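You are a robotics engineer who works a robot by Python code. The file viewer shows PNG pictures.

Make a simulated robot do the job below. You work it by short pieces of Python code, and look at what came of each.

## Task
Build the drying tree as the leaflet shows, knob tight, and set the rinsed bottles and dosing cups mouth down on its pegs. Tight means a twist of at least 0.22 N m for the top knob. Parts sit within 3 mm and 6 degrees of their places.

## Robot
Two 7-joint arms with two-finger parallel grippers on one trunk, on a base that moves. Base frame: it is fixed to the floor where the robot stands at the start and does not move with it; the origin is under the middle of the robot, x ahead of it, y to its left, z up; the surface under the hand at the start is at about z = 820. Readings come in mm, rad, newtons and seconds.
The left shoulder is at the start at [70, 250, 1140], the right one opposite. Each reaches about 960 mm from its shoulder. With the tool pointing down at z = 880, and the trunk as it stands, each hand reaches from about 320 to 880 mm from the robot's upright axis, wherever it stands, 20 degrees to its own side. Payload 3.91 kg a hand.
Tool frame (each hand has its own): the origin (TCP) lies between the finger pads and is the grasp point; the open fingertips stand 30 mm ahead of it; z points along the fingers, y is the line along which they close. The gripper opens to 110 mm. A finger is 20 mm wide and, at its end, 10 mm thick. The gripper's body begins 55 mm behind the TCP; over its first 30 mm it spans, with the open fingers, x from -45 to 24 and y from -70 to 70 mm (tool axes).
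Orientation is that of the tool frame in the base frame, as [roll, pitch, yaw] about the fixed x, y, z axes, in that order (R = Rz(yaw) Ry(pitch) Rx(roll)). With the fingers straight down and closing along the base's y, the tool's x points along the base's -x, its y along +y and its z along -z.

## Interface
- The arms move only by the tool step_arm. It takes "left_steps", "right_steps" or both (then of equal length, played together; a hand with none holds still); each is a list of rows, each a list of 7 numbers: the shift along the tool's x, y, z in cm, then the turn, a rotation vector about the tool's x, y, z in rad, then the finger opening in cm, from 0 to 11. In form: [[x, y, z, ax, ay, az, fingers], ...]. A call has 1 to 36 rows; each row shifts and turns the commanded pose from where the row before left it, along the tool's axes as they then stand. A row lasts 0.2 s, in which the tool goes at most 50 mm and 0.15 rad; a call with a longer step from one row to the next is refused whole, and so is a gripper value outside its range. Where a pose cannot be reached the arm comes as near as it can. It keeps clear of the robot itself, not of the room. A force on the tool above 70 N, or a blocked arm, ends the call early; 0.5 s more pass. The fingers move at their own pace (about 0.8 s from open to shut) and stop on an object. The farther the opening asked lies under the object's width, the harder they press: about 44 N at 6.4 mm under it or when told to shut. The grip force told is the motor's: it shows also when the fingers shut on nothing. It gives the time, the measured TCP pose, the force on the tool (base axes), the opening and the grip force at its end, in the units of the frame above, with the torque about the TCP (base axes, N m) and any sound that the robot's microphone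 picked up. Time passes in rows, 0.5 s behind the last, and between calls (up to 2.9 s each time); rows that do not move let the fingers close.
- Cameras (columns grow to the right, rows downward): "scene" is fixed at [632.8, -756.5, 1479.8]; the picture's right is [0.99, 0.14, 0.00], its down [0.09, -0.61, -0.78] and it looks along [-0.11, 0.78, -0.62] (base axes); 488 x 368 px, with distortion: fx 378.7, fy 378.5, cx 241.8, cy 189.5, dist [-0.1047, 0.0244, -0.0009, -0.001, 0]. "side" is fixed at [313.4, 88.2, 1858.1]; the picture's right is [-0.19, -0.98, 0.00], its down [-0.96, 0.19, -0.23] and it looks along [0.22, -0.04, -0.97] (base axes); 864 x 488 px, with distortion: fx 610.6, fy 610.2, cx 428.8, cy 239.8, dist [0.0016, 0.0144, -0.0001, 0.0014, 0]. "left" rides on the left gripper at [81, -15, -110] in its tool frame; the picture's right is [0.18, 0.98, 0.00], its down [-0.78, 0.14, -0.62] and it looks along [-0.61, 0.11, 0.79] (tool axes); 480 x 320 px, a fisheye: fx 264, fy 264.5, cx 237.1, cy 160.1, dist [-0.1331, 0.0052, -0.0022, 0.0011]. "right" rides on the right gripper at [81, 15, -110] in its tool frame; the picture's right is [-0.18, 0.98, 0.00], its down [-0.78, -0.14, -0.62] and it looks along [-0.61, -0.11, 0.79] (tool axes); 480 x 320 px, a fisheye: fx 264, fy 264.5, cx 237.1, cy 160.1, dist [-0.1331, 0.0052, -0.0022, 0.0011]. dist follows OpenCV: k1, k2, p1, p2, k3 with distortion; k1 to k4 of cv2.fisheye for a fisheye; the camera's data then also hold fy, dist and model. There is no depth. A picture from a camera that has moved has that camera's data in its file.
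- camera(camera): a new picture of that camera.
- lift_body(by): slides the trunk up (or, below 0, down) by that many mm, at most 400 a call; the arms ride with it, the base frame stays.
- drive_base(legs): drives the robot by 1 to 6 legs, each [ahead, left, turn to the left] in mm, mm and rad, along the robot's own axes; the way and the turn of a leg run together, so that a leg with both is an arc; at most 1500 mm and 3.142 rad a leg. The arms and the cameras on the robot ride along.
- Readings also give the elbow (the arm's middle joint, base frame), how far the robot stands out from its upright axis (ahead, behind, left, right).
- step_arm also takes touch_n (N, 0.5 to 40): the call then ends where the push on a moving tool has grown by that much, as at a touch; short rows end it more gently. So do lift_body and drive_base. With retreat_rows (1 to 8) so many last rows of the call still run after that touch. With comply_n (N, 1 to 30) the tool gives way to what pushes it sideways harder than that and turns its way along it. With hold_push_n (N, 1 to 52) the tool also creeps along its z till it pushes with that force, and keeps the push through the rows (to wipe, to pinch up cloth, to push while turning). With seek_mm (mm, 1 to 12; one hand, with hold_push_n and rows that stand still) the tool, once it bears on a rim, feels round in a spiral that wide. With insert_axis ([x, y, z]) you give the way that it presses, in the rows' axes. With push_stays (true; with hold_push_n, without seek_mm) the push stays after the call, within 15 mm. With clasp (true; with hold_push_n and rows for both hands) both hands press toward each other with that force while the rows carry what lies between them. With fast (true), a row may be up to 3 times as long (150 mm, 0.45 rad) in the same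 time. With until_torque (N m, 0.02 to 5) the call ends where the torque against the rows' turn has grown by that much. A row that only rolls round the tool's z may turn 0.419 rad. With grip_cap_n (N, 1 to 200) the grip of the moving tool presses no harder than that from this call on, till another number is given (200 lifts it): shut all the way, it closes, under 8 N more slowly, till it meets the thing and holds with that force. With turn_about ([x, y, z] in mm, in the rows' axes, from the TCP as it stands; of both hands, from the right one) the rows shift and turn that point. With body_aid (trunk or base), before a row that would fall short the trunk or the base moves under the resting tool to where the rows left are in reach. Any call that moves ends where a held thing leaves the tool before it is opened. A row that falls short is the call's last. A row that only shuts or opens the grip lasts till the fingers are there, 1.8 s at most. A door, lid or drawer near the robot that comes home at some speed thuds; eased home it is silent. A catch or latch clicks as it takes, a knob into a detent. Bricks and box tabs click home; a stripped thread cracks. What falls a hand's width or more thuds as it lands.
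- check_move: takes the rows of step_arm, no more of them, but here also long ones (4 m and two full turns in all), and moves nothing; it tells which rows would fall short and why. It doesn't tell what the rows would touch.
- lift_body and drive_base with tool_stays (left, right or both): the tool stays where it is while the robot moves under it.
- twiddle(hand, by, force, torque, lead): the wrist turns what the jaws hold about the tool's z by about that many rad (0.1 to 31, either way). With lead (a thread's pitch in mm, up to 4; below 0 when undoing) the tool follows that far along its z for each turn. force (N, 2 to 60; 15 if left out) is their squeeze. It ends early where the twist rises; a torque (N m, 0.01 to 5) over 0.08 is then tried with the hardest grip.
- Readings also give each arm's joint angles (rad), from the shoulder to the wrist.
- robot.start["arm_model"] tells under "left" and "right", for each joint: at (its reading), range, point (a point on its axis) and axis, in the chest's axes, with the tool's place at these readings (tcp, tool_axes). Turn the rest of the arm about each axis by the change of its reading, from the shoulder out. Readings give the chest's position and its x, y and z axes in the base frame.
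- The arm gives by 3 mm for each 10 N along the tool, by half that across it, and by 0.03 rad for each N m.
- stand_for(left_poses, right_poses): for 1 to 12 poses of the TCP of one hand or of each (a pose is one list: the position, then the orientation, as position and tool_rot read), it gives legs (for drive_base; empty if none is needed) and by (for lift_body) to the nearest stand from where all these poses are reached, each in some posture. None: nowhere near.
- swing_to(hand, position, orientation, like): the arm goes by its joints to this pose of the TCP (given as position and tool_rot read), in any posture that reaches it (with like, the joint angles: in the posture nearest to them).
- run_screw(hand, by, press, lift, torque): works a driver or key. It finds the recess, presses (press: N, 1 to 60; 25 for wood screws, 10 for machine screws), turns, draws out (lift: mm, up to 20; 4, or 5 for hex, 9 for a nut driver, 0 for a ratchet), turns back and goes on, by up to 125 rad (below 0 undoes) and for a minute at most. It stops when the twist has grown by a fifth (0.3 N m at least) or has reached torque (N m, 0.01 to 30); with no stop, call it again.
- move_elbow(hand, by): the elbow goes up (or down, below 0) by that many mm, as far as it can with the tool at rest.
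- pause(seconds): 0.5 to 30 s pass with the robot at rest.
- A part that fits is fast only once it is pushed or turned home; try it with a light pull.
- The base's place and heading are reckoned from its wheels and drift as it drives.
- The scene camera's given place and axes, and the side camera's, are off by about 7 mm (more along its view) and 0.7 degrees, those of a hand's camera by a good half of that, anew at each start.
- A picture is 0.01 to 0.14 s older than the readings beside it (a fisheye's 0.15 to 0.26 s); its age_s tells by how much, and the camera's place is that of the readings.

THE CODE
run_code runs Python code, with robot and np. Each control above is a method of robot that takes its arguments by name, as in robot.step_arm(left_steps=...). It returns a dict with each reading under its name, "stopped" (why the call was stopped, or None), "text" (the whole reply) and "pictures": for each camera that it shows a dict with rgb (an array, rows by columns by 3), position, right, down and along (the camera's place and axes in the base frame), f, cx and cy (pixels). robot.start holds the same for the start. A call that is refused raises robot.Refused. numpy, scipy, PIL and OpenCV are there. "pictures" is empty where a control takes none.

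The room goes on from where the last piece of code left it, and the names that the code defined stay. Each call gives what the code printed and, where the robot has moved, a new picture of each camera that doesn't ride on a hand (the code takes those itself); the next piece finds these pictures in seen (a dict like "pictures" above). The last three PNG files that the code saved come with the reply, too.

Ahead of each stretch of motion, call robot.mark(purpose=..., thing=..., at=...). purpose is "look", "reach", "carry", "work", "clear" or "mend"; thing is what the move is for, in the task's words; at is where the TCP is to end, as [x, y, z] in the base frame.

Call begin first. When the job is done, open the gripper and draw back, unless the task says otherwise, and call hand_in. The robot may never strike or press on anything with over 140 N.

Request:
begin()

```text
The code runs in /workdir/runs/start0.
clock: 0.0
left_position: [593.6, 321.4, 1147.2]
left_tool_rot: [3.139, -0.001, 3.141]
left_contact_force: [0.2, 0.0, -0.8]
left_torque: [-0.01, -0.01, 0.02]
left_finger_gap: 110.1
left_gripper_force: 0.1
left_joint angles: [1.695, 0.869, -1.216, 1.618, -1.461, 2.012, -2.353]
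left_elbow: [340.7, 541.1, 1178.3]
right_position: [482.9, -133.4, 1145.4]
right_tool_rot: [3.14, 0.0, 3.141]
right_contact_force: [-0.6, 0.2, 0.5]
right_torque: [0.03, 0.01, 0.0]
right_finger_gap: 110.0
right_gripper_force: 0.1
right_joint angles: [1.66, 0.6, -1.122, 1.943, -1.306, 2.0, -1.723]
right_elbow: [408.2, -462.4, 1181.8]
trunk travel left (down, up): [-575.0, 365.0]
robot x, y, heading: [2.5, -0.1, 0.004]
stands out: [652.0, 290.0, 626.0, 540.0]
chest position: [4.1, 0.8, 1139.0]
chest axes: [[1.0, 0.0, -0.004], [0.0, 1.0, -0.0006], [0.004, 0.0006, 1.0]]
at 0 s; pictures: scene, side
```

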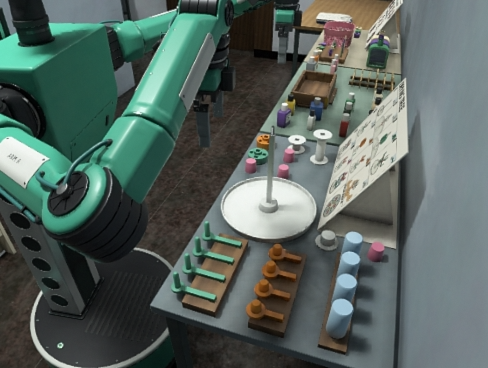

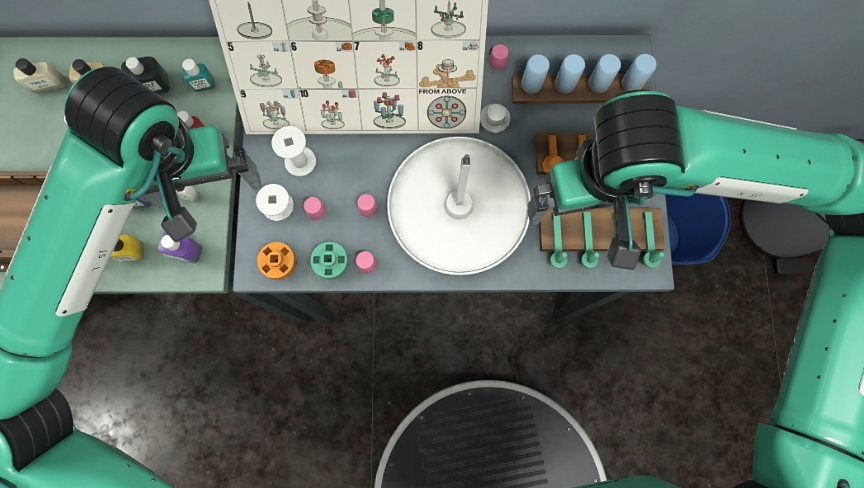

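```python
import numpy as np, cv2, os, json
from PIL import Image
print(os.getcwd())
print(robot.start.keys())
def save(img,name,scale=1,crop=None):
    if isinstance(img,dict): img=img['rgb']
    if crop is not None:
        x0,y0,x1,y1=crop; img=img[y0:y1,x0:x1]
    if scale!=1: img=cv2.resize(np.ascontiguousarray(img),None,fx=scale,fy=scale,interpolation=cv2.INTER_CUBIC)
    Image.fromarray(img).save(name)
P0=robot.start['pictures']
for k,v in P0.items(): print(k,{a:b for a,b in v.items() if a!='rgb'})
l=robot.camera(camera='left'); r=robot.camera(camera='right')
print(l.keys()); print(l['text'])
L0=l['pictures']['left']; R0=r['pictures']['right']
print({a:b for a,b in L0.items() if a!='rgb'})
save(L0,'l.png',2); save(R0,'r.png',2)
save(P0['side'],'s.png',4,(200,0,520,150))
print(robot.start['arm_model'])
```

```text
/workdir/runs/start0
dict_keys(['stopped', 'text', 'clock', 'left_position', 'left_tool_rot', 'left_contact_force', 'left_torque', 'left_finger_gap', 'left_gripper_force', 'left_joint angles', 'left_elbow', 'right_position', 'right_tool_rot', 'right_contact_force', 'right_torque', 'right_finger_gap', 'right_gripper_force', 'right_joint angles', 'right_elbow', 'trunk travel left (down, up)', 'robot x, y, heading', 'stands out', 'chest position', 'chest axes', 'pictures', 'arm_model'])
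scene {'position': array([ 632.8, -756.5, 1479.8]), 'right': array([0.9902, 0.1399, 0.    ]), 'down': array([ 0.0868, -0.6147, -0.7839]), 'along': array([-0.1096,  0.7762, -0.6208]), 'f': 378.7, 'cx': 241.8, 'cy': 189.5, 'fy': 378.5, 'dist': array([-0.1047,  0.0244, -0.0009, -0.001 ,  0.    ]), 'model': 'radial', 'age_s': 0.064}
right {'position': array([ 403. , -118.1, 1256. ]), 'right': array([ 1.779e-01,  9.840e-01, -1.000e-04]), 'down': array([ 0.7769, -0.1404,  0.6138]), 'along': array([ 0.604 , -0.1093, -0.7895]), 'f': 264.0, 'cx': 237.1, 'cy': 160.1, 'fy': 264.5, 'dist': array([-0.1331,  0.0052, -0.0022,  0.0011]), 'model': 'fisheye', 'age_s': 0.228}
left {'position': array([ 513.3,  306.4, 1259.5]), 'right': array([-1.782e-01,  9.839e-01,  4.000e-04]), 'down': array([0.7767, 0.1404, 0.6141]), 'along': array([ 0.6042,  0.1098, -0.7893]), 'f': 264.0, 'cx': 237.1, 'cy': 160.1, 'fy': 264.5, 'dist': array([-0.1331,  0.0052, -0.0022,  0.0011]), 'model': 'fisheye', 'age_s': 0.239}
side {'position': array([ 313.4,   88.2, 1858.1]), 'right': array([-0.1928, -0.9812,  0.    ]), 'down': array([-0.956 ,  0.1878, -0.2255]), 'along': array([ 0.2213, -0.0435, -0.9742]), 'f': 610.6, 'cx': 428.8, 'cy': 239.8, 'fy': 610.2, 'dist': array([ 0.0016,  0.0144, -0.0001,  0.0014,  0.    ]), 'model': 'radial', 'age_s': 0.049}
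dict_keys(['stopped', 'text', 'taken', 'pictures'])
taken
{'position': array([ 513.3,  306.4, 1259.5]), 'right': array([-1.782e-01,  9.839e-01,  4.000e-04]), 'down': array([0.7767, 0.1404, 0.6141]), 'along': array([ 0.6042,  0.1098, -0.7893]), 'f': 264.0, 'cx': 237.1, 'cy': 160.1, 'fy': 264.5, 'dist': array([-0.1331,  0.0052, -0.0022,  0.0011]), 'model': 'fisheye', 'age_s': 0.239}
{'left': {'at': [1.69524, 0.869, -1.21684, 1.61862, -1.46136, 2.01149, -2.35323], 'range': [[-1.15192, 2.96706], [-0.40143, 2.56563], [-2.56563, 2.56563], [0.03491, 2.51327], [-2.86234, 2.86234], [-2.00713, 2.00713], [-3.00197, 3.00197]], 'point': [[65.4, 173.8, 0.7], [65.4, 249.4, 0.7], [142.2, 341.0, 10.7], [334.8, 542.7, 42.7], [423.4, 481.4, 95.8], [583.1, 320.0, 204.1], [583.5, 320.1, 149.1]], 'axis': [[0.0, -1.0, -0.0006], [-0.1281, -0.0006, 0.9918], [-0.6402, -0.7637, -0.0831], [0.3827, -0.2233, -0.8965], [-0.6348, 0.6415, -0.4307], [0.7091, 0.7051, 0.0053], [-0.007, -0.0005, 1.0]], 'slides': [False, False, False, False, False, False, False], 'tcp': [584.4, 320.1, 14.1], 'tool_axes': [[-1.0, -0.0002, -0.007], [-0.0003, 1.0, 0.0005], [0.007, 0.0005, -1.0]]}, 'right': {'at': [1.65963, 0.5997, -1.12294, 1.94308, -1.30516, 2.00085, -1.72316], 'range': [[-1.15192, 2.96706], [-0.40143, 2.56563], [-2.56563, 2.56563], [0.03491, 2.51327], [-2.86234, 2.86234], [-2.00713, 2.00713], [-3.00197, 3.00197]], 'point': [[65.4, -175.0, 0.5], [65.4, -250.6, 0.5], [164.0, -318.4, 9.6], [403.5, -461.5, 40.5], [438.3, -360.3, 94.9], [472.3, -134.3, 200.2], [472.7, -134.3, 145.2]], 'axis': [[0.0, -1.0, -0.0006], [0.0927, 0.0006, -0.9957], [0.822, -0.5644, 0.0762], [-0.3269, -0.358, 0.8746], [0.1355, 0.8982, 0.4183], [-0.9883, 0.1523, -0.0069], [0.007, 0.0004, -1.0]], 'slides': [False, False, False, False, False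, False, False], 'tcp': [473.7, -134.2, 10.2], 'tool_axes': [[-1.0, 0.0004, -0.007], [0.0004, 1.0, 0.0004], [0.007, 0.0004, -1.0]]}}
at 0 s; pictures: l.png, r.png, s.png
```

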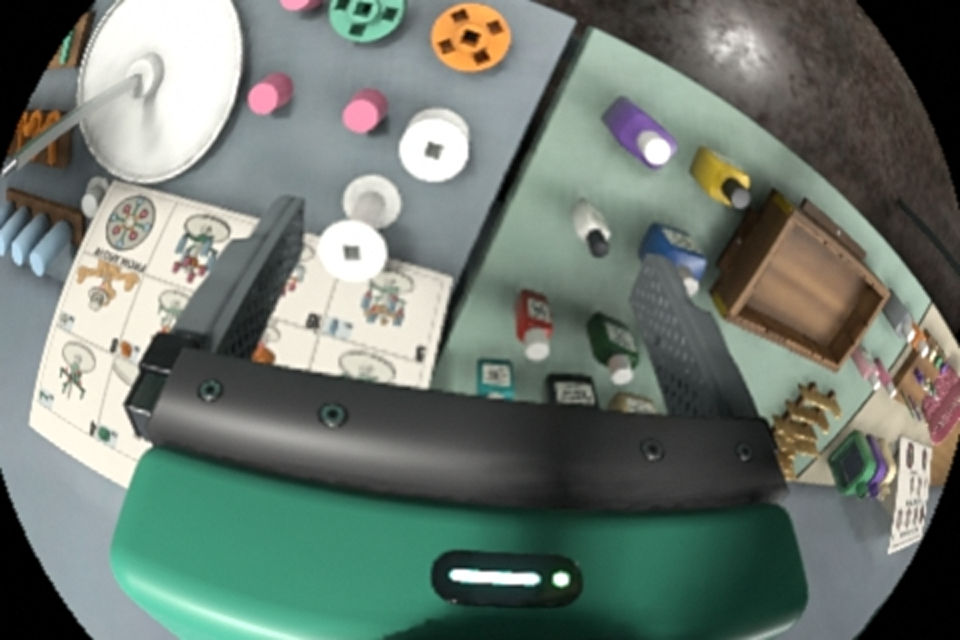

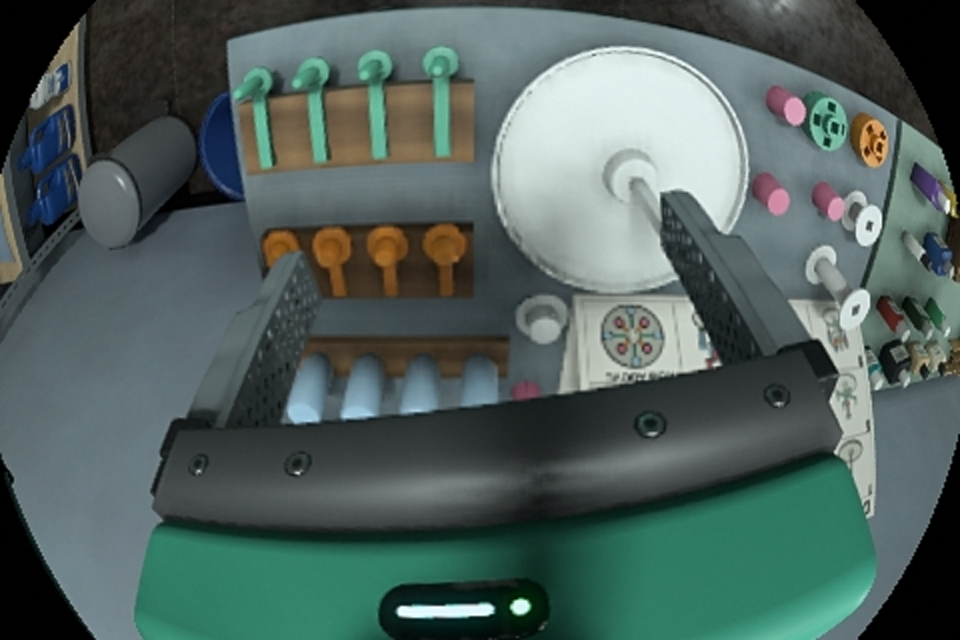

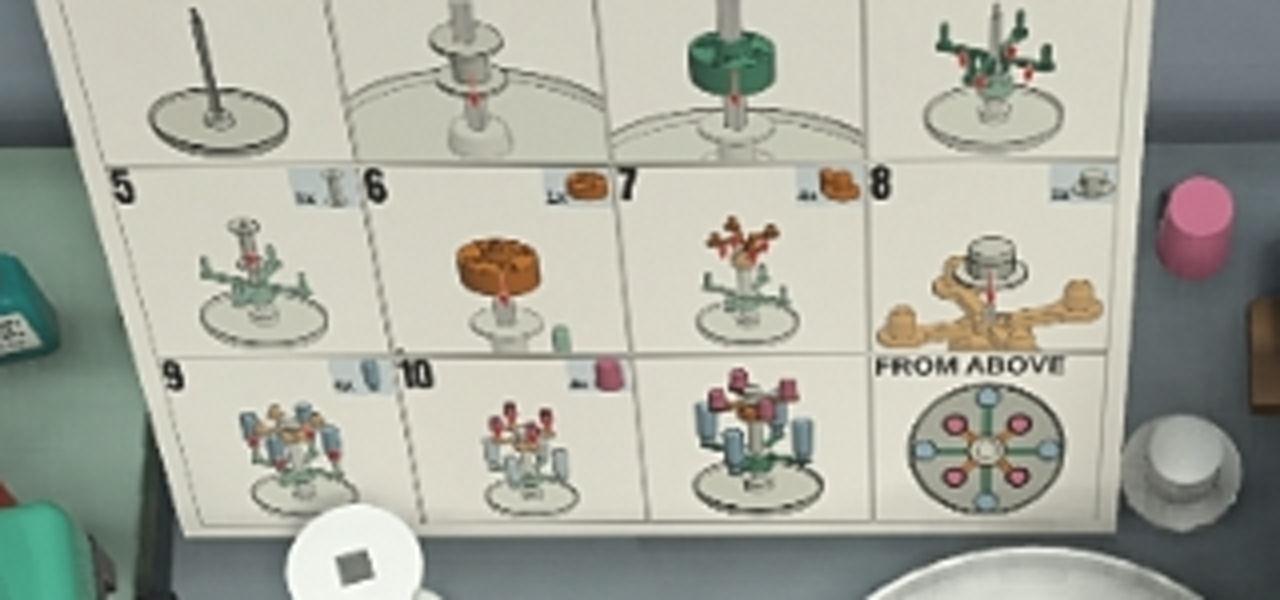

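```python
save(P0['side'],'a.png',5,(230,110,400,300))
save(P0['side'],'b.png',5,(470,30,690,290))
save(P0['scene'],'c.png',5,(150,110,410,360))
```

```text
at 0 s; pictures: a.png, b.png, c.png
```

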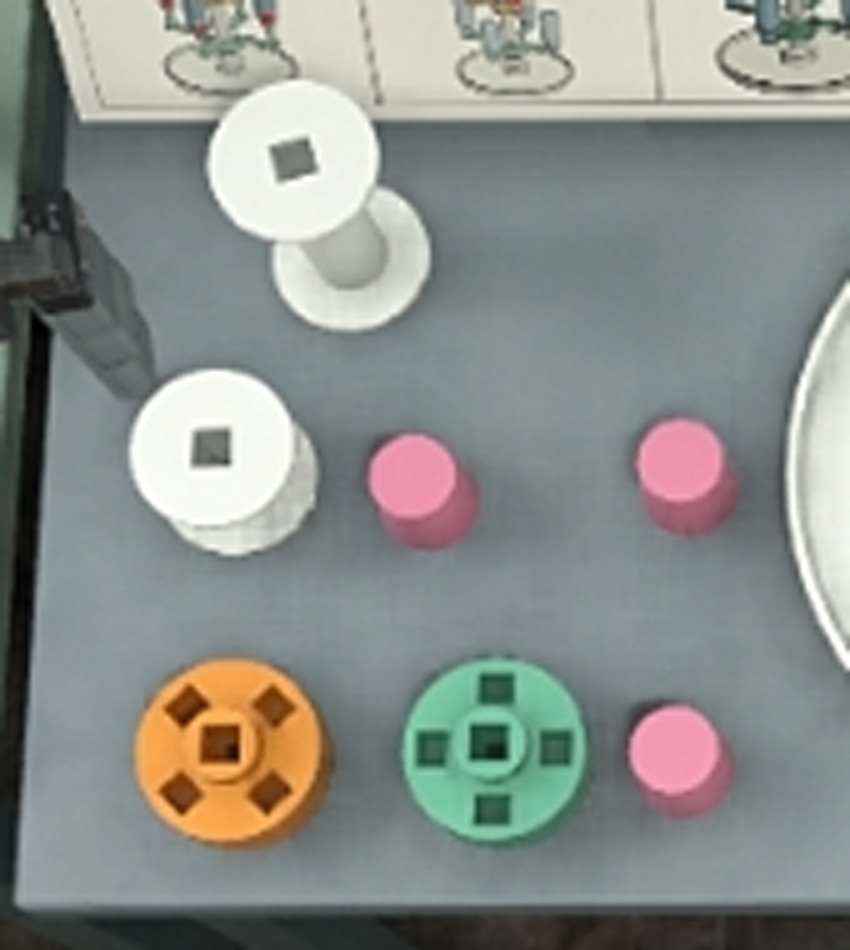

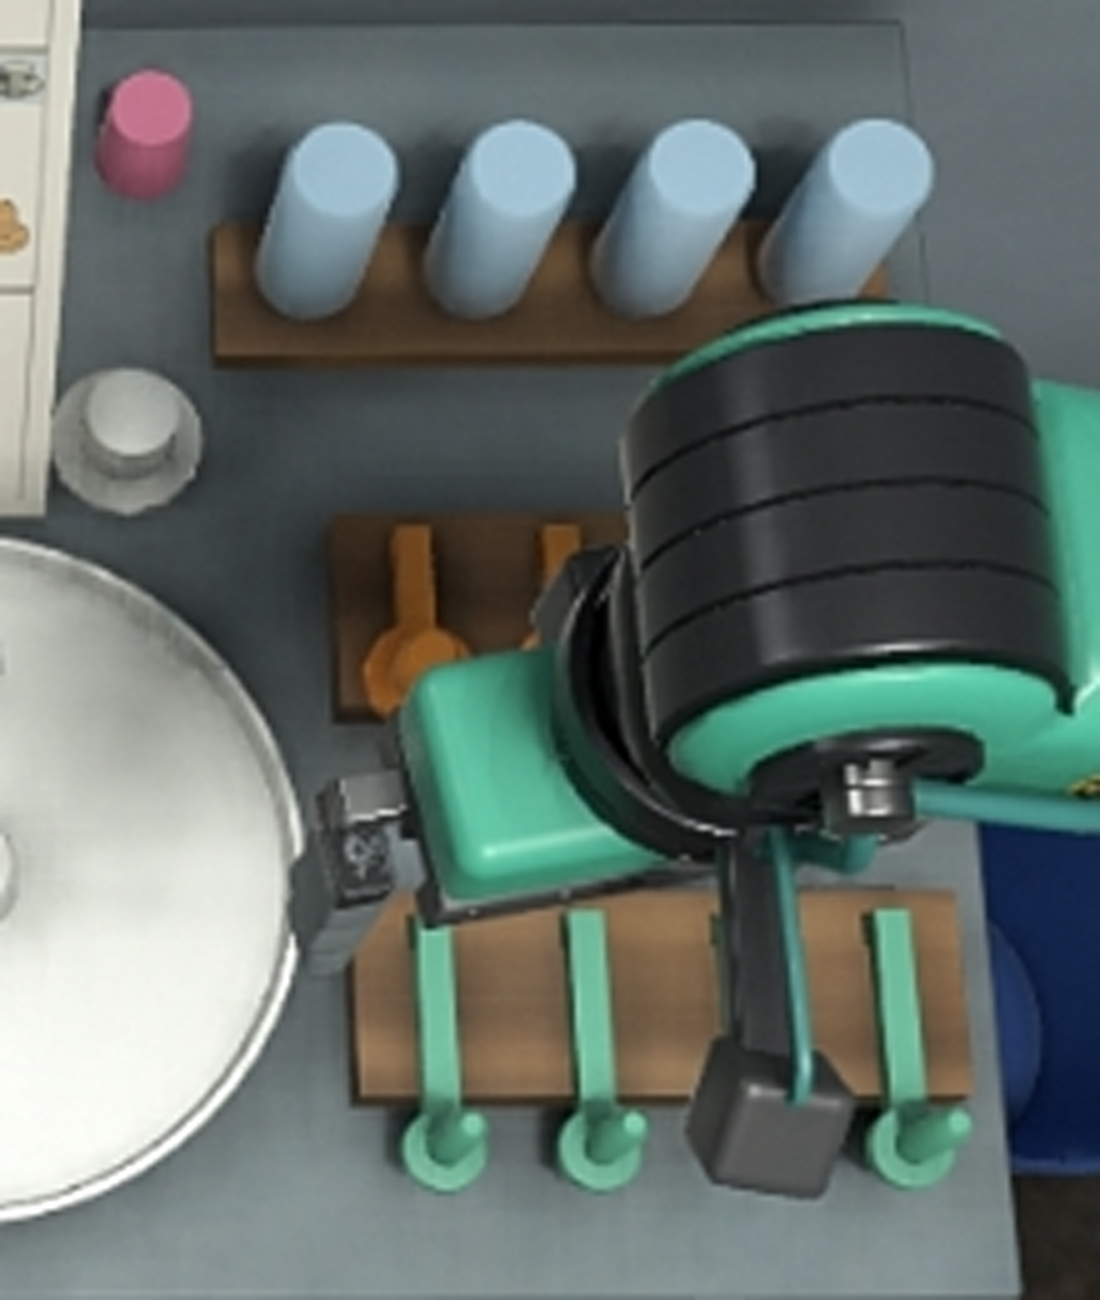

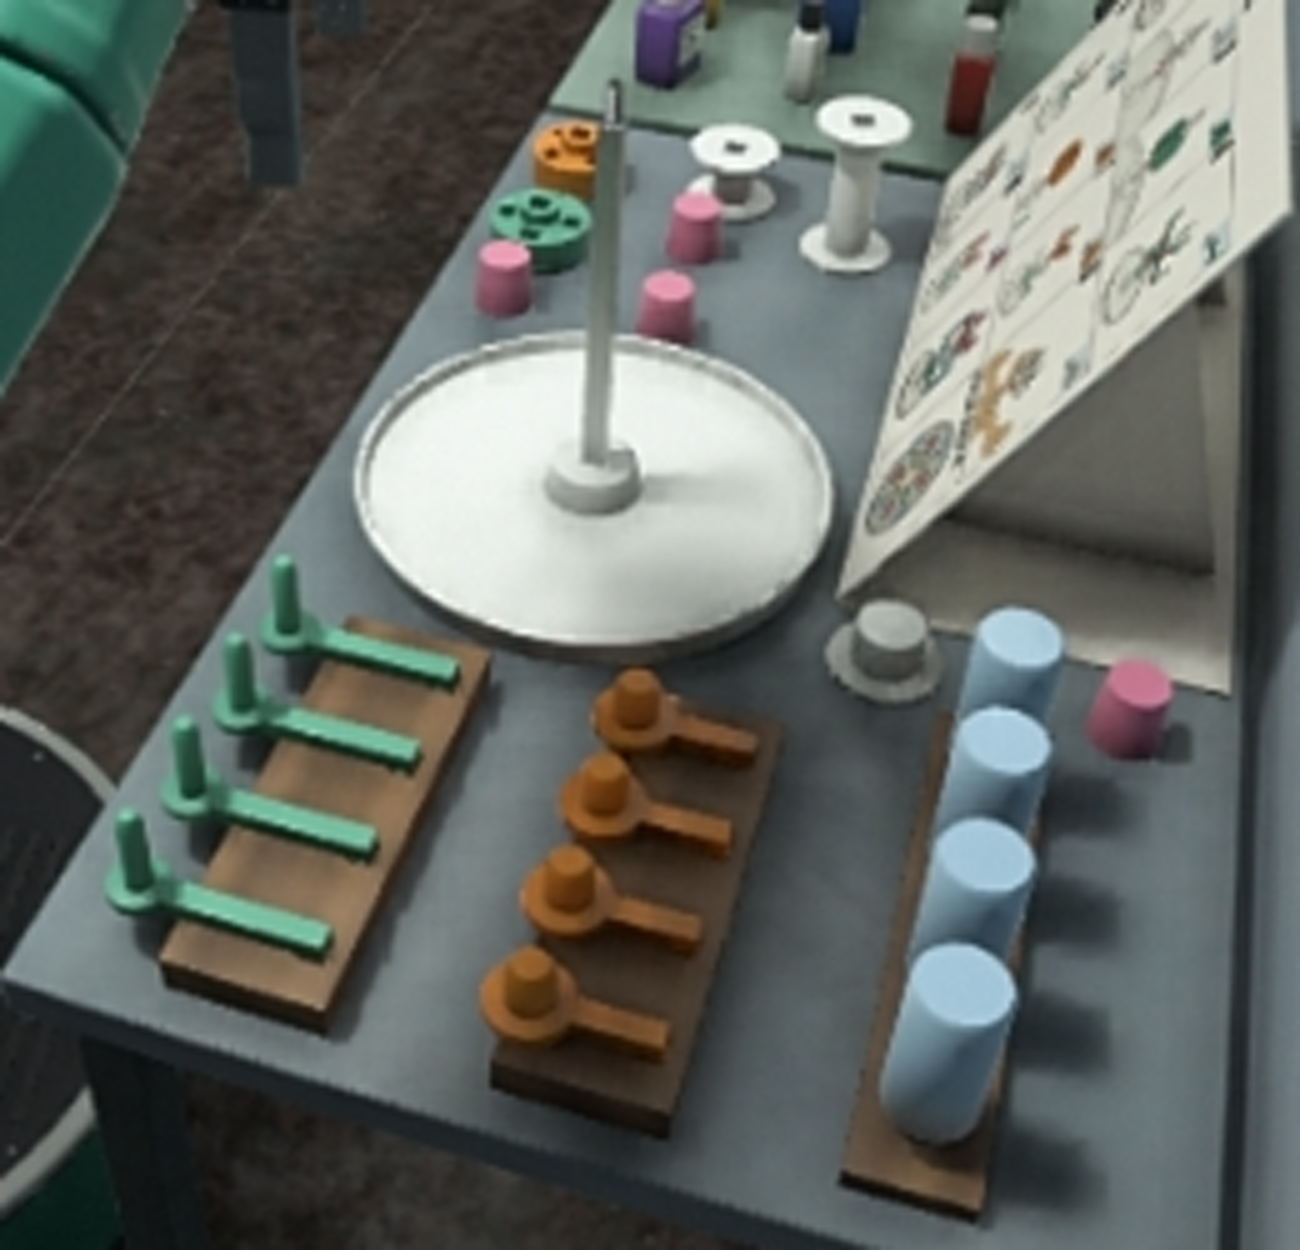

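```python
from scipy.spatial.transform import Rotation as Rot
from scipy.optimize import least_squares
np.set_printoptions(precision=2,suppress=True,linewidth=160)
def camR(c): 
    M=np.array([c['right'],c['down'],c['along']],float)
    u,s,vt=np.linalg.svd(M); return u@vt
def proj(c,P):
    P=np.atleast_2d(np.array(P,float)); q=(P-c['position'])@camR(c).T
    d=c['dist']
    if c['model']=='fisheye':
        r=np.hypot(q[:,0],q[:,1]); th=np.arctan2(r,q[:,2])
        td=th*(1+d[0]*th**2+d[1]*th**4+d[2]*th**6+d[3]*th**8)
        s=td/np.maximum(r,1e-9); x=q[:,0]*s; y=q[:,1]*s
    else:
        a=q[:,0]/q[:,2]; b=q[:,1]/q[:,2]; r2=a*a+b*b
        k=1+d[0]*r2+d[1]*r2**2+d[4]*r2**3
        x=a*k+2*d[2]*a*b+d[3]*(r2+2*a*a); y=b*k+d[2]*(r2+2*b*b)+2*d[3]*a*b
    return np.c_[c['f']*x+c['cx'],c['fy']*y+c['cy']]
def ray(c,uv):
    uv=np.atleast_2d(np.array(uv,float))
    K=np.array([[c['f'],0,c['cx']],[0,c['fy'],c['cy']],[0,0,1]])
    if c['model']=='fisheye':
        x=(uv[:,0]-c['cx'])/c['f']; y=(uv[:,1]-c['cy'])/c['fy']; td=np.hypot(x,y); th=td.copy(); d=c['dist']
        for i in range(30):
            f=th*(1+d[0]*th**2+d[1]*th**4+d[2]*th**6+d[3]*th**8)-td
            g=1+3*d[0]*th**2+5*d[1]*th**4+7*d[2]*th**6+9*d[3]*th**8
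            th=th-f/g
        s=np.sin(th)/np.maximum(td,1e-9); q=np.c_[x*s,y*s,np.cos(th)]
    else:
        p=cv2.undistortPointsIter(uv.reshape(-1,1,2),K,np.array(c['dist']),None,None,(3,50,1e-9)).reshape(-1,2)
        q=np.c_[p,np.ones(len(p))]; q/=np.linalg.norm(q,axis=1)[:,None]
    return q@camR(c)
def onz(c,uv,z):
    d=ray(c,uv); t=(z-c['position'][2])/d[:,2]; p=c['position']+d*t[:,None]
    return p[0] if len(p)==1 else p
def tri(obs):
    A=np.zeros((3,3)); b=np.zeros(3)
    for c,uv in obs:
        d=ray(c,uv)[0]; M=np.eye(3)-np.outer(d,d); A+=M; b+=M@c['position']
    p=np.linalg.solve(A,b)
    return p,[ (proj(c,p)[0]-uv).round(1) for c,uv in obs]
def grid(img,name,crop,scale,step=10,marks=None):
    if isinstance(img,dict): img=img['rgb']
    x0,y0,x1,y1=crop
    im=cv2.resize(np.ascontiguousarray(img[y0:y1,x0:x1]),None,fx=scale,fy=scale,interpolation=cv2.INTER_CUBIC)
    if step:
      for x in range((x0//step+1)*step,x1,step):
        X=int((x-x0+.5)*scale); cv2.line(im,(X,0),(X,8),(255,255,0),1); cv2.putText(im,str(x),(X-12,20),0,0.35,(255,255,0),1)
      for y in range((y0//step+1)*step,y1,step):
        Y=int((y-y0+.5)*scale); cv2.line(im,(0,Y),(8,Y),(255,255,0),1); cv2.putText(im,str(y),(10,Y+4),0,0.35,(255,255,0),1)
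    if marks is not None:
        for m in marks:
            cv2.circle(im,(int((m[0]-x0+.5)*scale),int((m[1]-y0+.5)*scale)),1,(255,0,0),-1)
    Image.fromarray(im).save(name)
def U(X,Y,x0,y0,s): return np.array([x0+(X+.5)/s-.5,y0+(Y+.5)/s-.5])
S0=P0['side']; C0=P0['scene']
grid(R0,'a.png',(230,10,460,190),5)
grid(R0,'b.png',(110,10,300,220),5)
grid(L0,'c.png',(0,0,270,160),5)
```

```text
at 0 s; pictures: a.png, b.png, c.png
```

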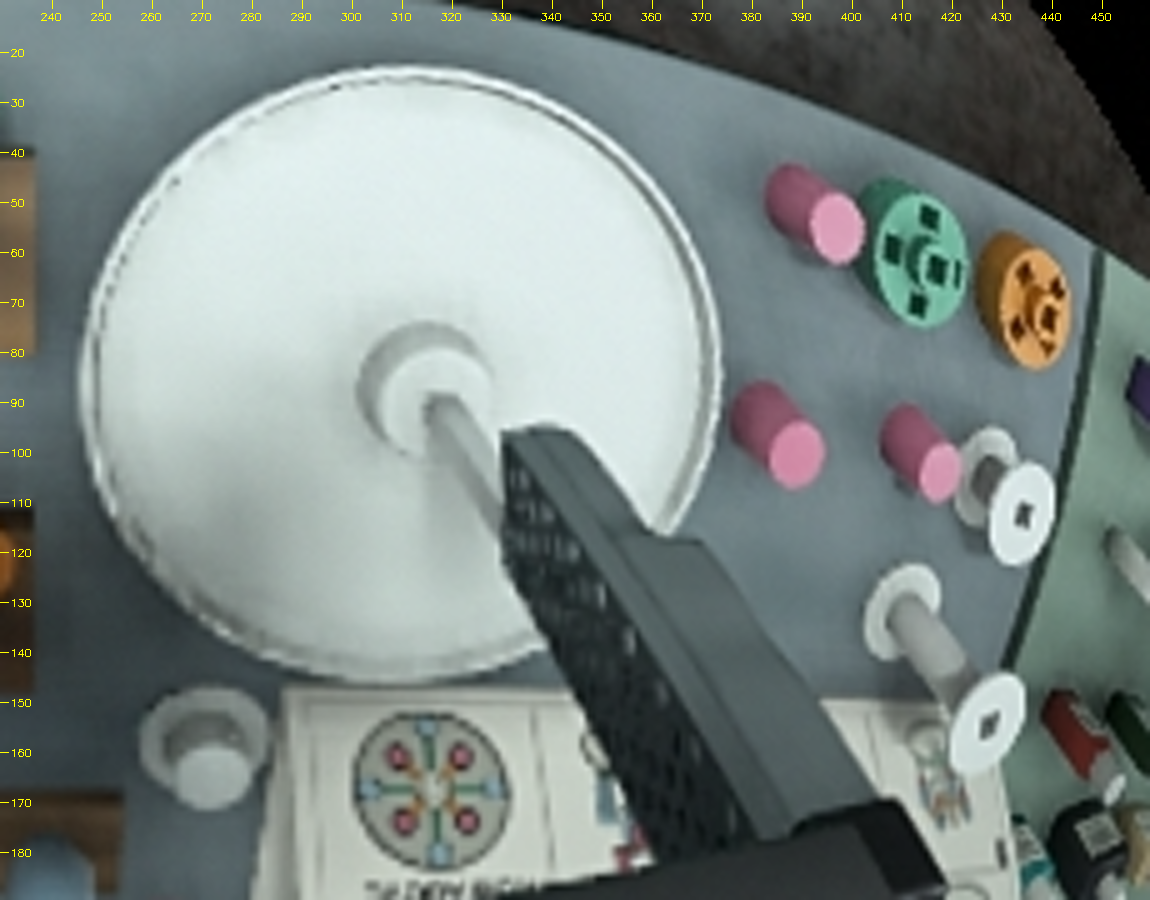

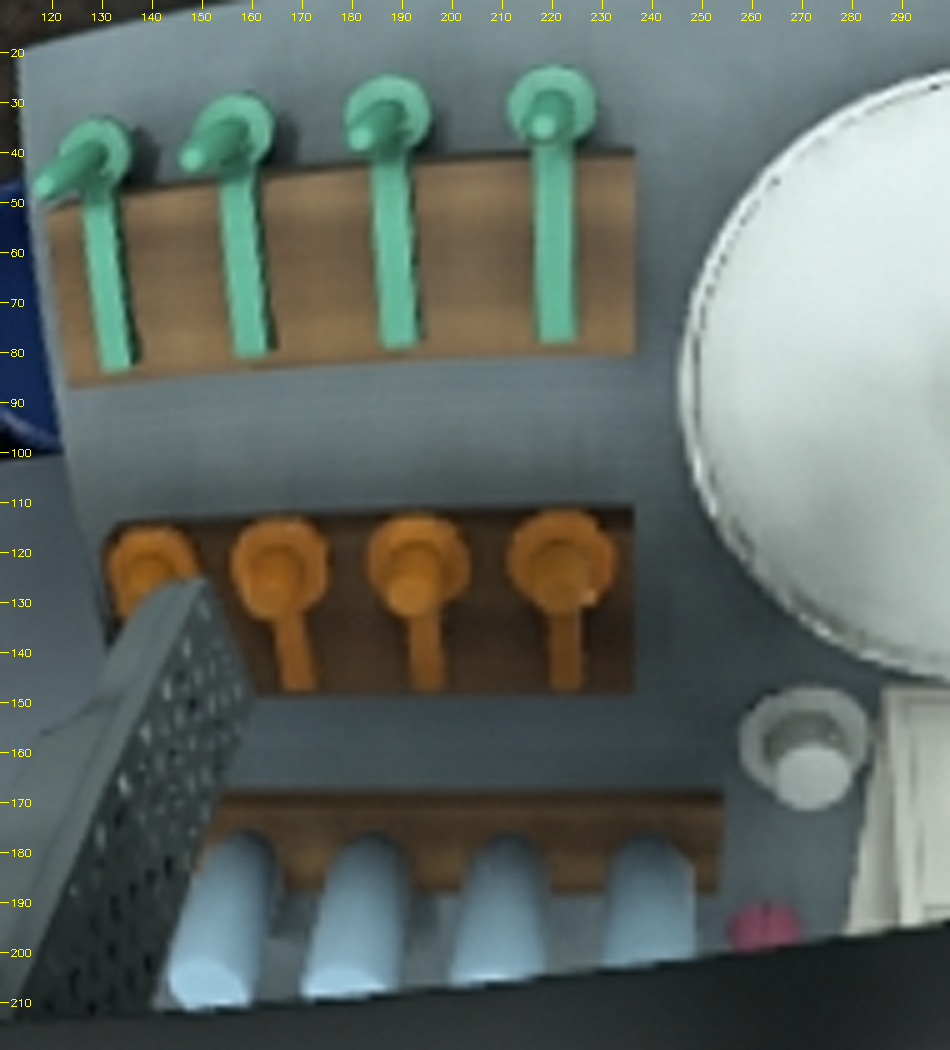

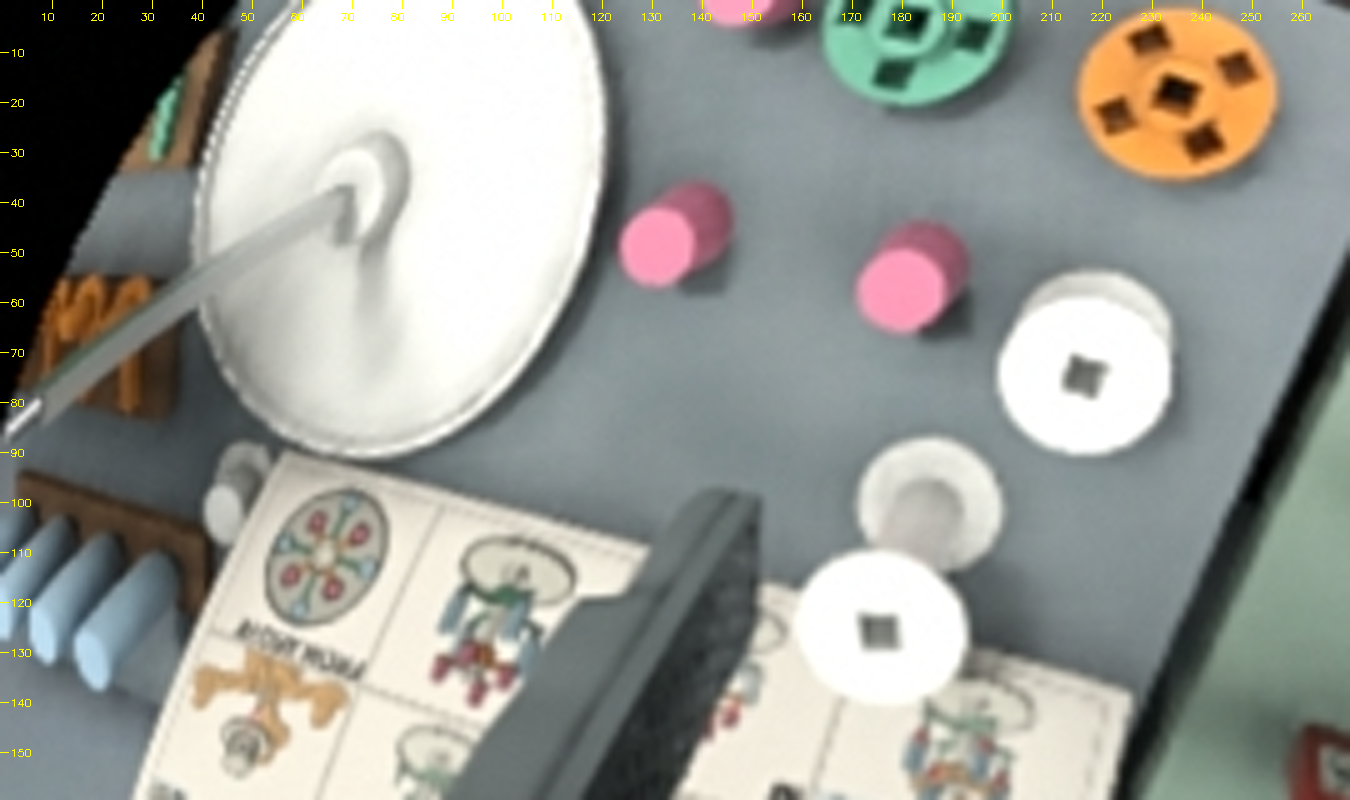

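```python
ob={}
def add(cam,x0,y0,s,d):
    for k,(X,Y) in d.items(): ob.setdefault(k,[]).append((cam,U(X,Y,x0,y0,s)))
add('S',230,110,5,dict(long=(293,159),short=(211,447),oh=(220,744),gh=(489,742),cA=(412,476),cB=(681,459),cC=(674,748)))
add('S',470,30,5,dict(cD=(151,108),knob=(132,412),b1=(345,170),b2=(523,168),b3=(701,167),b4=(880,167),g1=(474,1126),g2=(632,1125),g4=(957,1124)))
add('C',150,110,5,dict(long=(864,120),short=(735,147),oh=(580,131),gh=(541,203),cA=(697,206),cB=(668,285),cC=(504,254),cD=(1140,683),knob=(891,624),b1=(1019,637),b2=(1001,740),b3=(983,855),b4=(963,984),g1=(283,562),g2=(235,640),g3=(184,723),g4=(128,817),o2=(604,770),o3=(569,863)))
add('R',230,10,5,dict(cC=(837,228),cB=(797,454),cA=(939,470),gh=(937,269),oh=(1049,314),short=(1024,514),long=(989,724),knob=(213,777)))
add('R',110,10,5,dict(g1=(544,124),g2=(361,138),g3=(194,158),g4=(45,186),o2=(410,592),o3=(265,597)))
add('L',0,0,5,dict(cB=(657,247),cA=(900,290),gh=(907,23),oh=(1177,95),short=(1084,376),long=(879,632),knob=(222,512),b1=(92,657),b2=(42,633)))
cams0=dict(S=S0,C=C0,R=R0,L=L0)
def adj(c,p):
    c=dict(c); Rm=camR(c)@Rot.from_rotvec(p[3:6]).as_matrix().T
    c['right'],c['down'],c['along']=Rm; c['position']=c['position']+p[:3]; return c
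names=list(ob)
X0=np.array([tri([(cams0[c],uv) for c,uv in ob[k]])[0] for k in names])
sig=dict(S=[4,4,6,.007,.007,.007],C=[4,5,5,.007,.007,.007],R=[2.5]*3+[.004]*3,L=[2.5]*3+[.004]*3)
def res(x):
    cs={k:adj(cams0[k],x[6*i:6*i+6]) for i,k in enumerate('SCRL')}; X=x[24:].reshape(-1,3); r=[]
    for j,k in enumerate(names):
        for c,uv in ob[k]: r+=list((proj(cs[c],X[j])[0]-uv)/0.3)
    for i,k in enumerate('SCRL'): r+=list(x[6*i:6*i+6]/sig[k])
    return np.array(r)
so=least_squares(res,np.r_[np.zeros(24),X0.ravel()],loss='soft_l1')
print(so.x[:24].reshape(4,6)*[1,1,1,57,57,57]); print(np.sqrt(np.mean(so.fun**2)))
PT=dict(zip(names,so.x[24:].reshape(-1,3)))
for k,a in zip(names,X0): print(k,PT[k],a)
CS={k:adj(cams0[k],so.x[6*i:6*i+6]) for i,k in enumerate('SCRL')}
grid(S0,'a.png',(435,140,495,230),12)
grid(C0,'b.png',(250,115,300,220),10)
grid(C0,'c.png',(310,70,420,240),7)
```

```text
[[ 1.1   1.74 -8.17  0.21  0.31  0.18]
 [ 0.87 -3.87  0.09  0.12  0.24  0.31]
 [ 1.4   0.08 -1.32  0.02 -0.13 -0.47]
 [-3.18  0.06  3.27 -0.31 -0.03 -0.04]]
0.5128879428835768
long [725.97 246.06 917.23] [730.1  247.17 915.31]
short [652.5  296.47 863.28] [656.23 297.47 861.3 ]
oh [552.   308.6  858.39] [555.08 309.25 857.17]
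gh [536.04 220.9  858.01] [539.44 221.47 856.07]
cA [631.58 232.03 856.84] [635.26 232.82 854.8 ]
cB [619.69 142.27 857.96] [623.29 142.81 855.94]
cC [522.07 160.9  858.46] [524.89 158.42 859.8 ]
cD [ 850.47 -140.2   856.75] [ 853.67 -147.95  866.34]
knob [ 739.65 -110.19  850.6 ] [ 744.2  -111.16  848.15]
b1 [ 781.04 -183.68  920.71] [ 786.7  -186.57  918.88]
b2 [ 770.16 -241.97  920.81] [ 775.51 -245.02  919.19]
b3 [ 759.15 -300.17  920.69] [ 761.37 -307.26  931.7 ]
b4 [ 748.29 -358.37  920.59] [ 750.08 -365.03  932.72]
g1 [ 460.85 -154.88  895.48] [ 463.77 -157.91  899.01]
g2 [ 451.69 -205.38  894.93] [ 454.51 -208.22  898.7 ]
g4 [ 432.54 -306.44  894.69] [ 435.48 -309.09  899.1 ]
g3 [ 442.04 -255.61  895.38] [ 444.05 -254.85  895.57]
o2 [ 614.63 -236.71  872.97] [ 617.23 -235.26  871.12]
o3 [ 604.89 -287.96  874.23] [ 607.34 -286.76  873.14]
at 0 s; pictures: a.png, b.png, c.png
```

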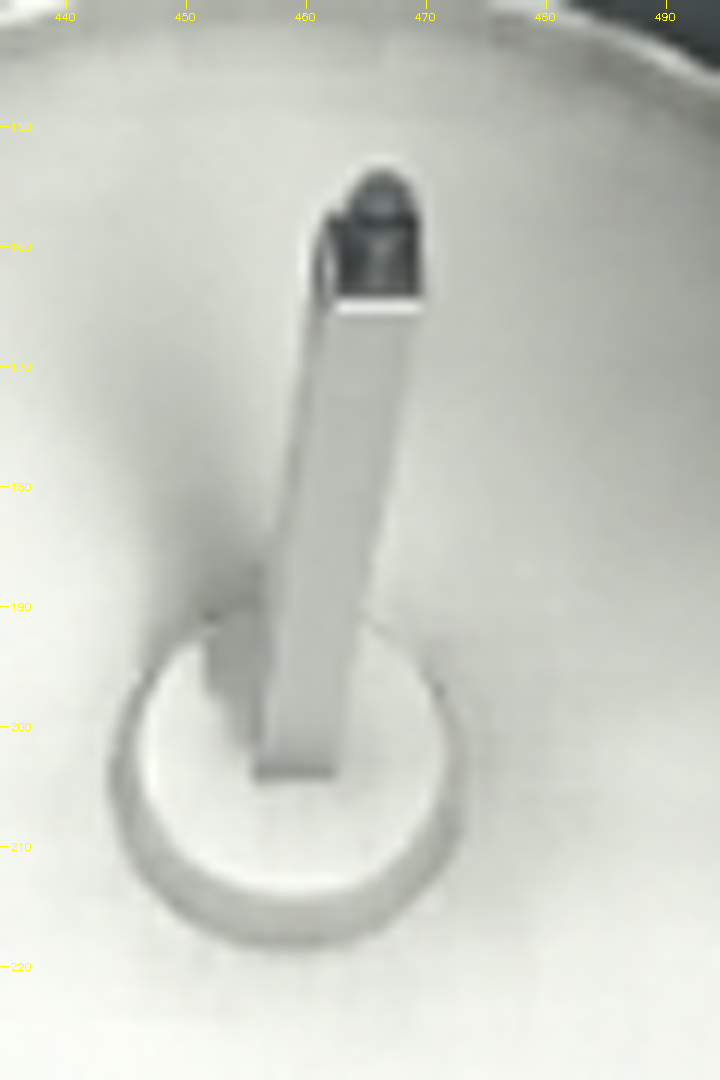

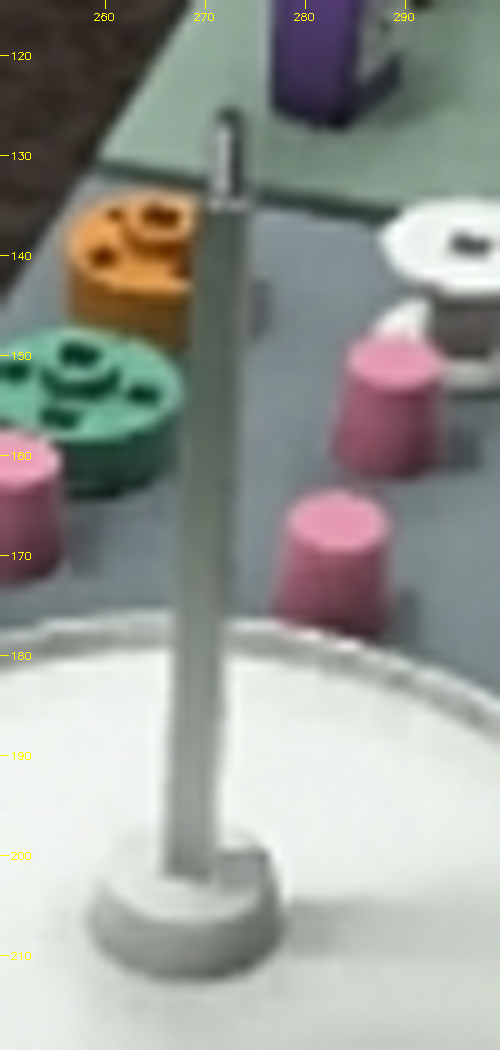

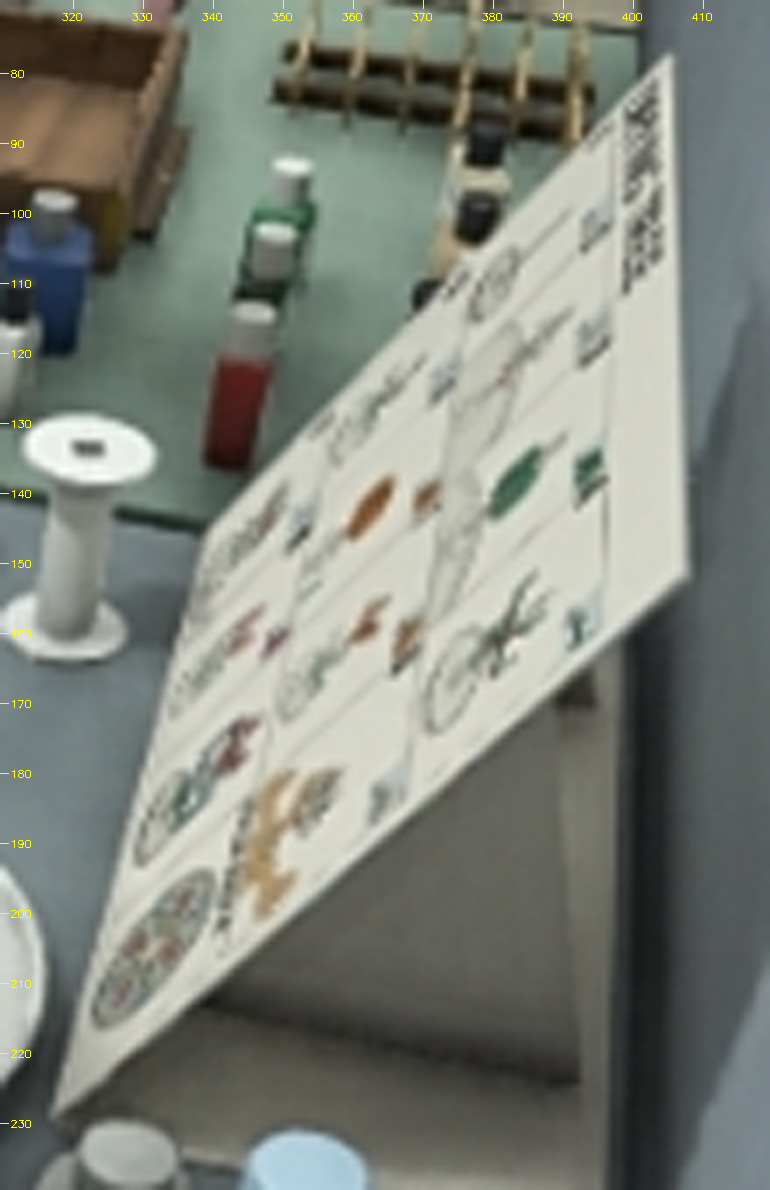

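```python
S,C,Rr,Ll=[CS[k] for k in 'SCRL']
print('stud tip',tri([(S,U(381,200,435,140,12)),(C,U(229,117,250,115,10))]))
print('post top',tri([(S,U(372,258,435,140,12)),(C,U(228,200,250,115,10)),(Ll,U(30,408,0,0,5))]))
print('boss',tri([(S,U(292,748,435,140,12)),(C,U(187,872,250,115,10)),(Rr,U(437,403,230,10,5))]))
def ortho(c,ctr,z,half=40,ppm=6,yaw=0,tick=10):
    # view from above: up = +x (turned by yaw), right = -y
    n=int(2*half*ppm); a=(np.arange(n)+.5)/ppm-half
    A,B=np.meshgrid(a,a); ex=np.array([np.cos(yaw),np.sin(yaw)]); ey=np.array([-np.sin(yaw),np.cos(yaw)])
    XY=np.array(ctr[:2])+(-B[...,None])*ex+(-A[...,None])*ey
    uv=proj(c,np.c_[XY.reshape(-1,2),np.full(n*n,z)]).reshape(n,n,2).astype(np.float32)
    im=cv2.remap(c['rgb'],uv[...,0],uv[...,1],cv2.INTER_CUBIC)
    if tick:
      for t in np.arange(-(half//tick)*tick,half+1,tick):
        for s in np.arange(-(half//tick)*tick,half+1,tick):
            cv2.circle(im,(int((t+half)*ppm),int((s+half)*ppm)),2 if t==0 and s==0 else 1,(255,0,0),-1)
    return im
def sheet(ims,name,cols=3):
    h=max(i.shape[0] for i in ims); w=max(i.shape[1] for i in ims); rows=(len(ims)+cols-1)//cols
    o=np.zeros((rows*(h+4),cols*(w+4),3),np.uint8)
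    for k,i in enumerate(ims): o[(k//cols)*(h+4):(k//cols)*(h+4)+i.shape[0],(k%cols)*(w+4):(k%cols)*(w+4)+i.shape[1]]=i
    Image.fromarray(o).save(name)
TY=np.radians(-10.6)
sheet([ortho(c,PT[k],PT[k][2],35,5,TY) for c in (S,Ll) for k in ('short','long','gh','oh')],'a.png',4)
def elev(c,ctr,z0,z1,half=40,ppm=5,dirn=None):
    # vertical plane through ctr facing the camera
    v=np.array(ctr[:2])-c['position'][:2]; v/=np.linalg.norm(v); rt=np.array([v[1],-v[0]]) if dirn is None else np.array(dirn)
    a=(np.arange(int(2*half*ppm))+.5)/ppm-half; zz=z1-(np.arange(int((z1-z0)*ppm))+.5)/ppm
    A,Z=np.meshgrid(a,zz); P=np.c_[(np.array(ctr[:2])+A[...,None]*rt).reshape(-1,2),Z.ravel()]
    uv=proj(c,P).reshape(*A.shape,2).astype(np.float32); im=cv2.remap(c['rgb'],uv[...,0],uv[...,1],cv2.INTER_CUBIC)
    for z in range(int(np.ceil(z0/10))*10,int(z1),10):
        Y=int((z1-z)*ppm); cv2.putText(im,str(z),(0,Y+4),0,0.35,(255,255,0),1)
        for t in np.arange(-(half//10)*10,half+1,10): cv2.circle(im,(int((t+half)*ppm),Y),2 if t==0 else 1,(255,0,0),-1)
    return im
sheet([elev(C,PT[k],790,945,40,4) for k in ('short','long','gh','cB','knob','b4','g4','o3')],'b.png',4)
```

```text
stud tip (array([ 591.03,  -12.81, 1071.24]), [array([-0. , -0.1]), array([-0.1,  0. ])])
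post top (array([ 591.12,  -14.37, 1052.32]), [array([ 1. , -0.4]), array([-0.3, -0.5]), array([ 0.7, -0. ])])
boss (array([590.31, -12.97, 851.95]), [array([0.2, 0.2]), array([0. , 0.1]), array([0.2, 0.2])])
at 0 s; pictures: a.png, b.png
```

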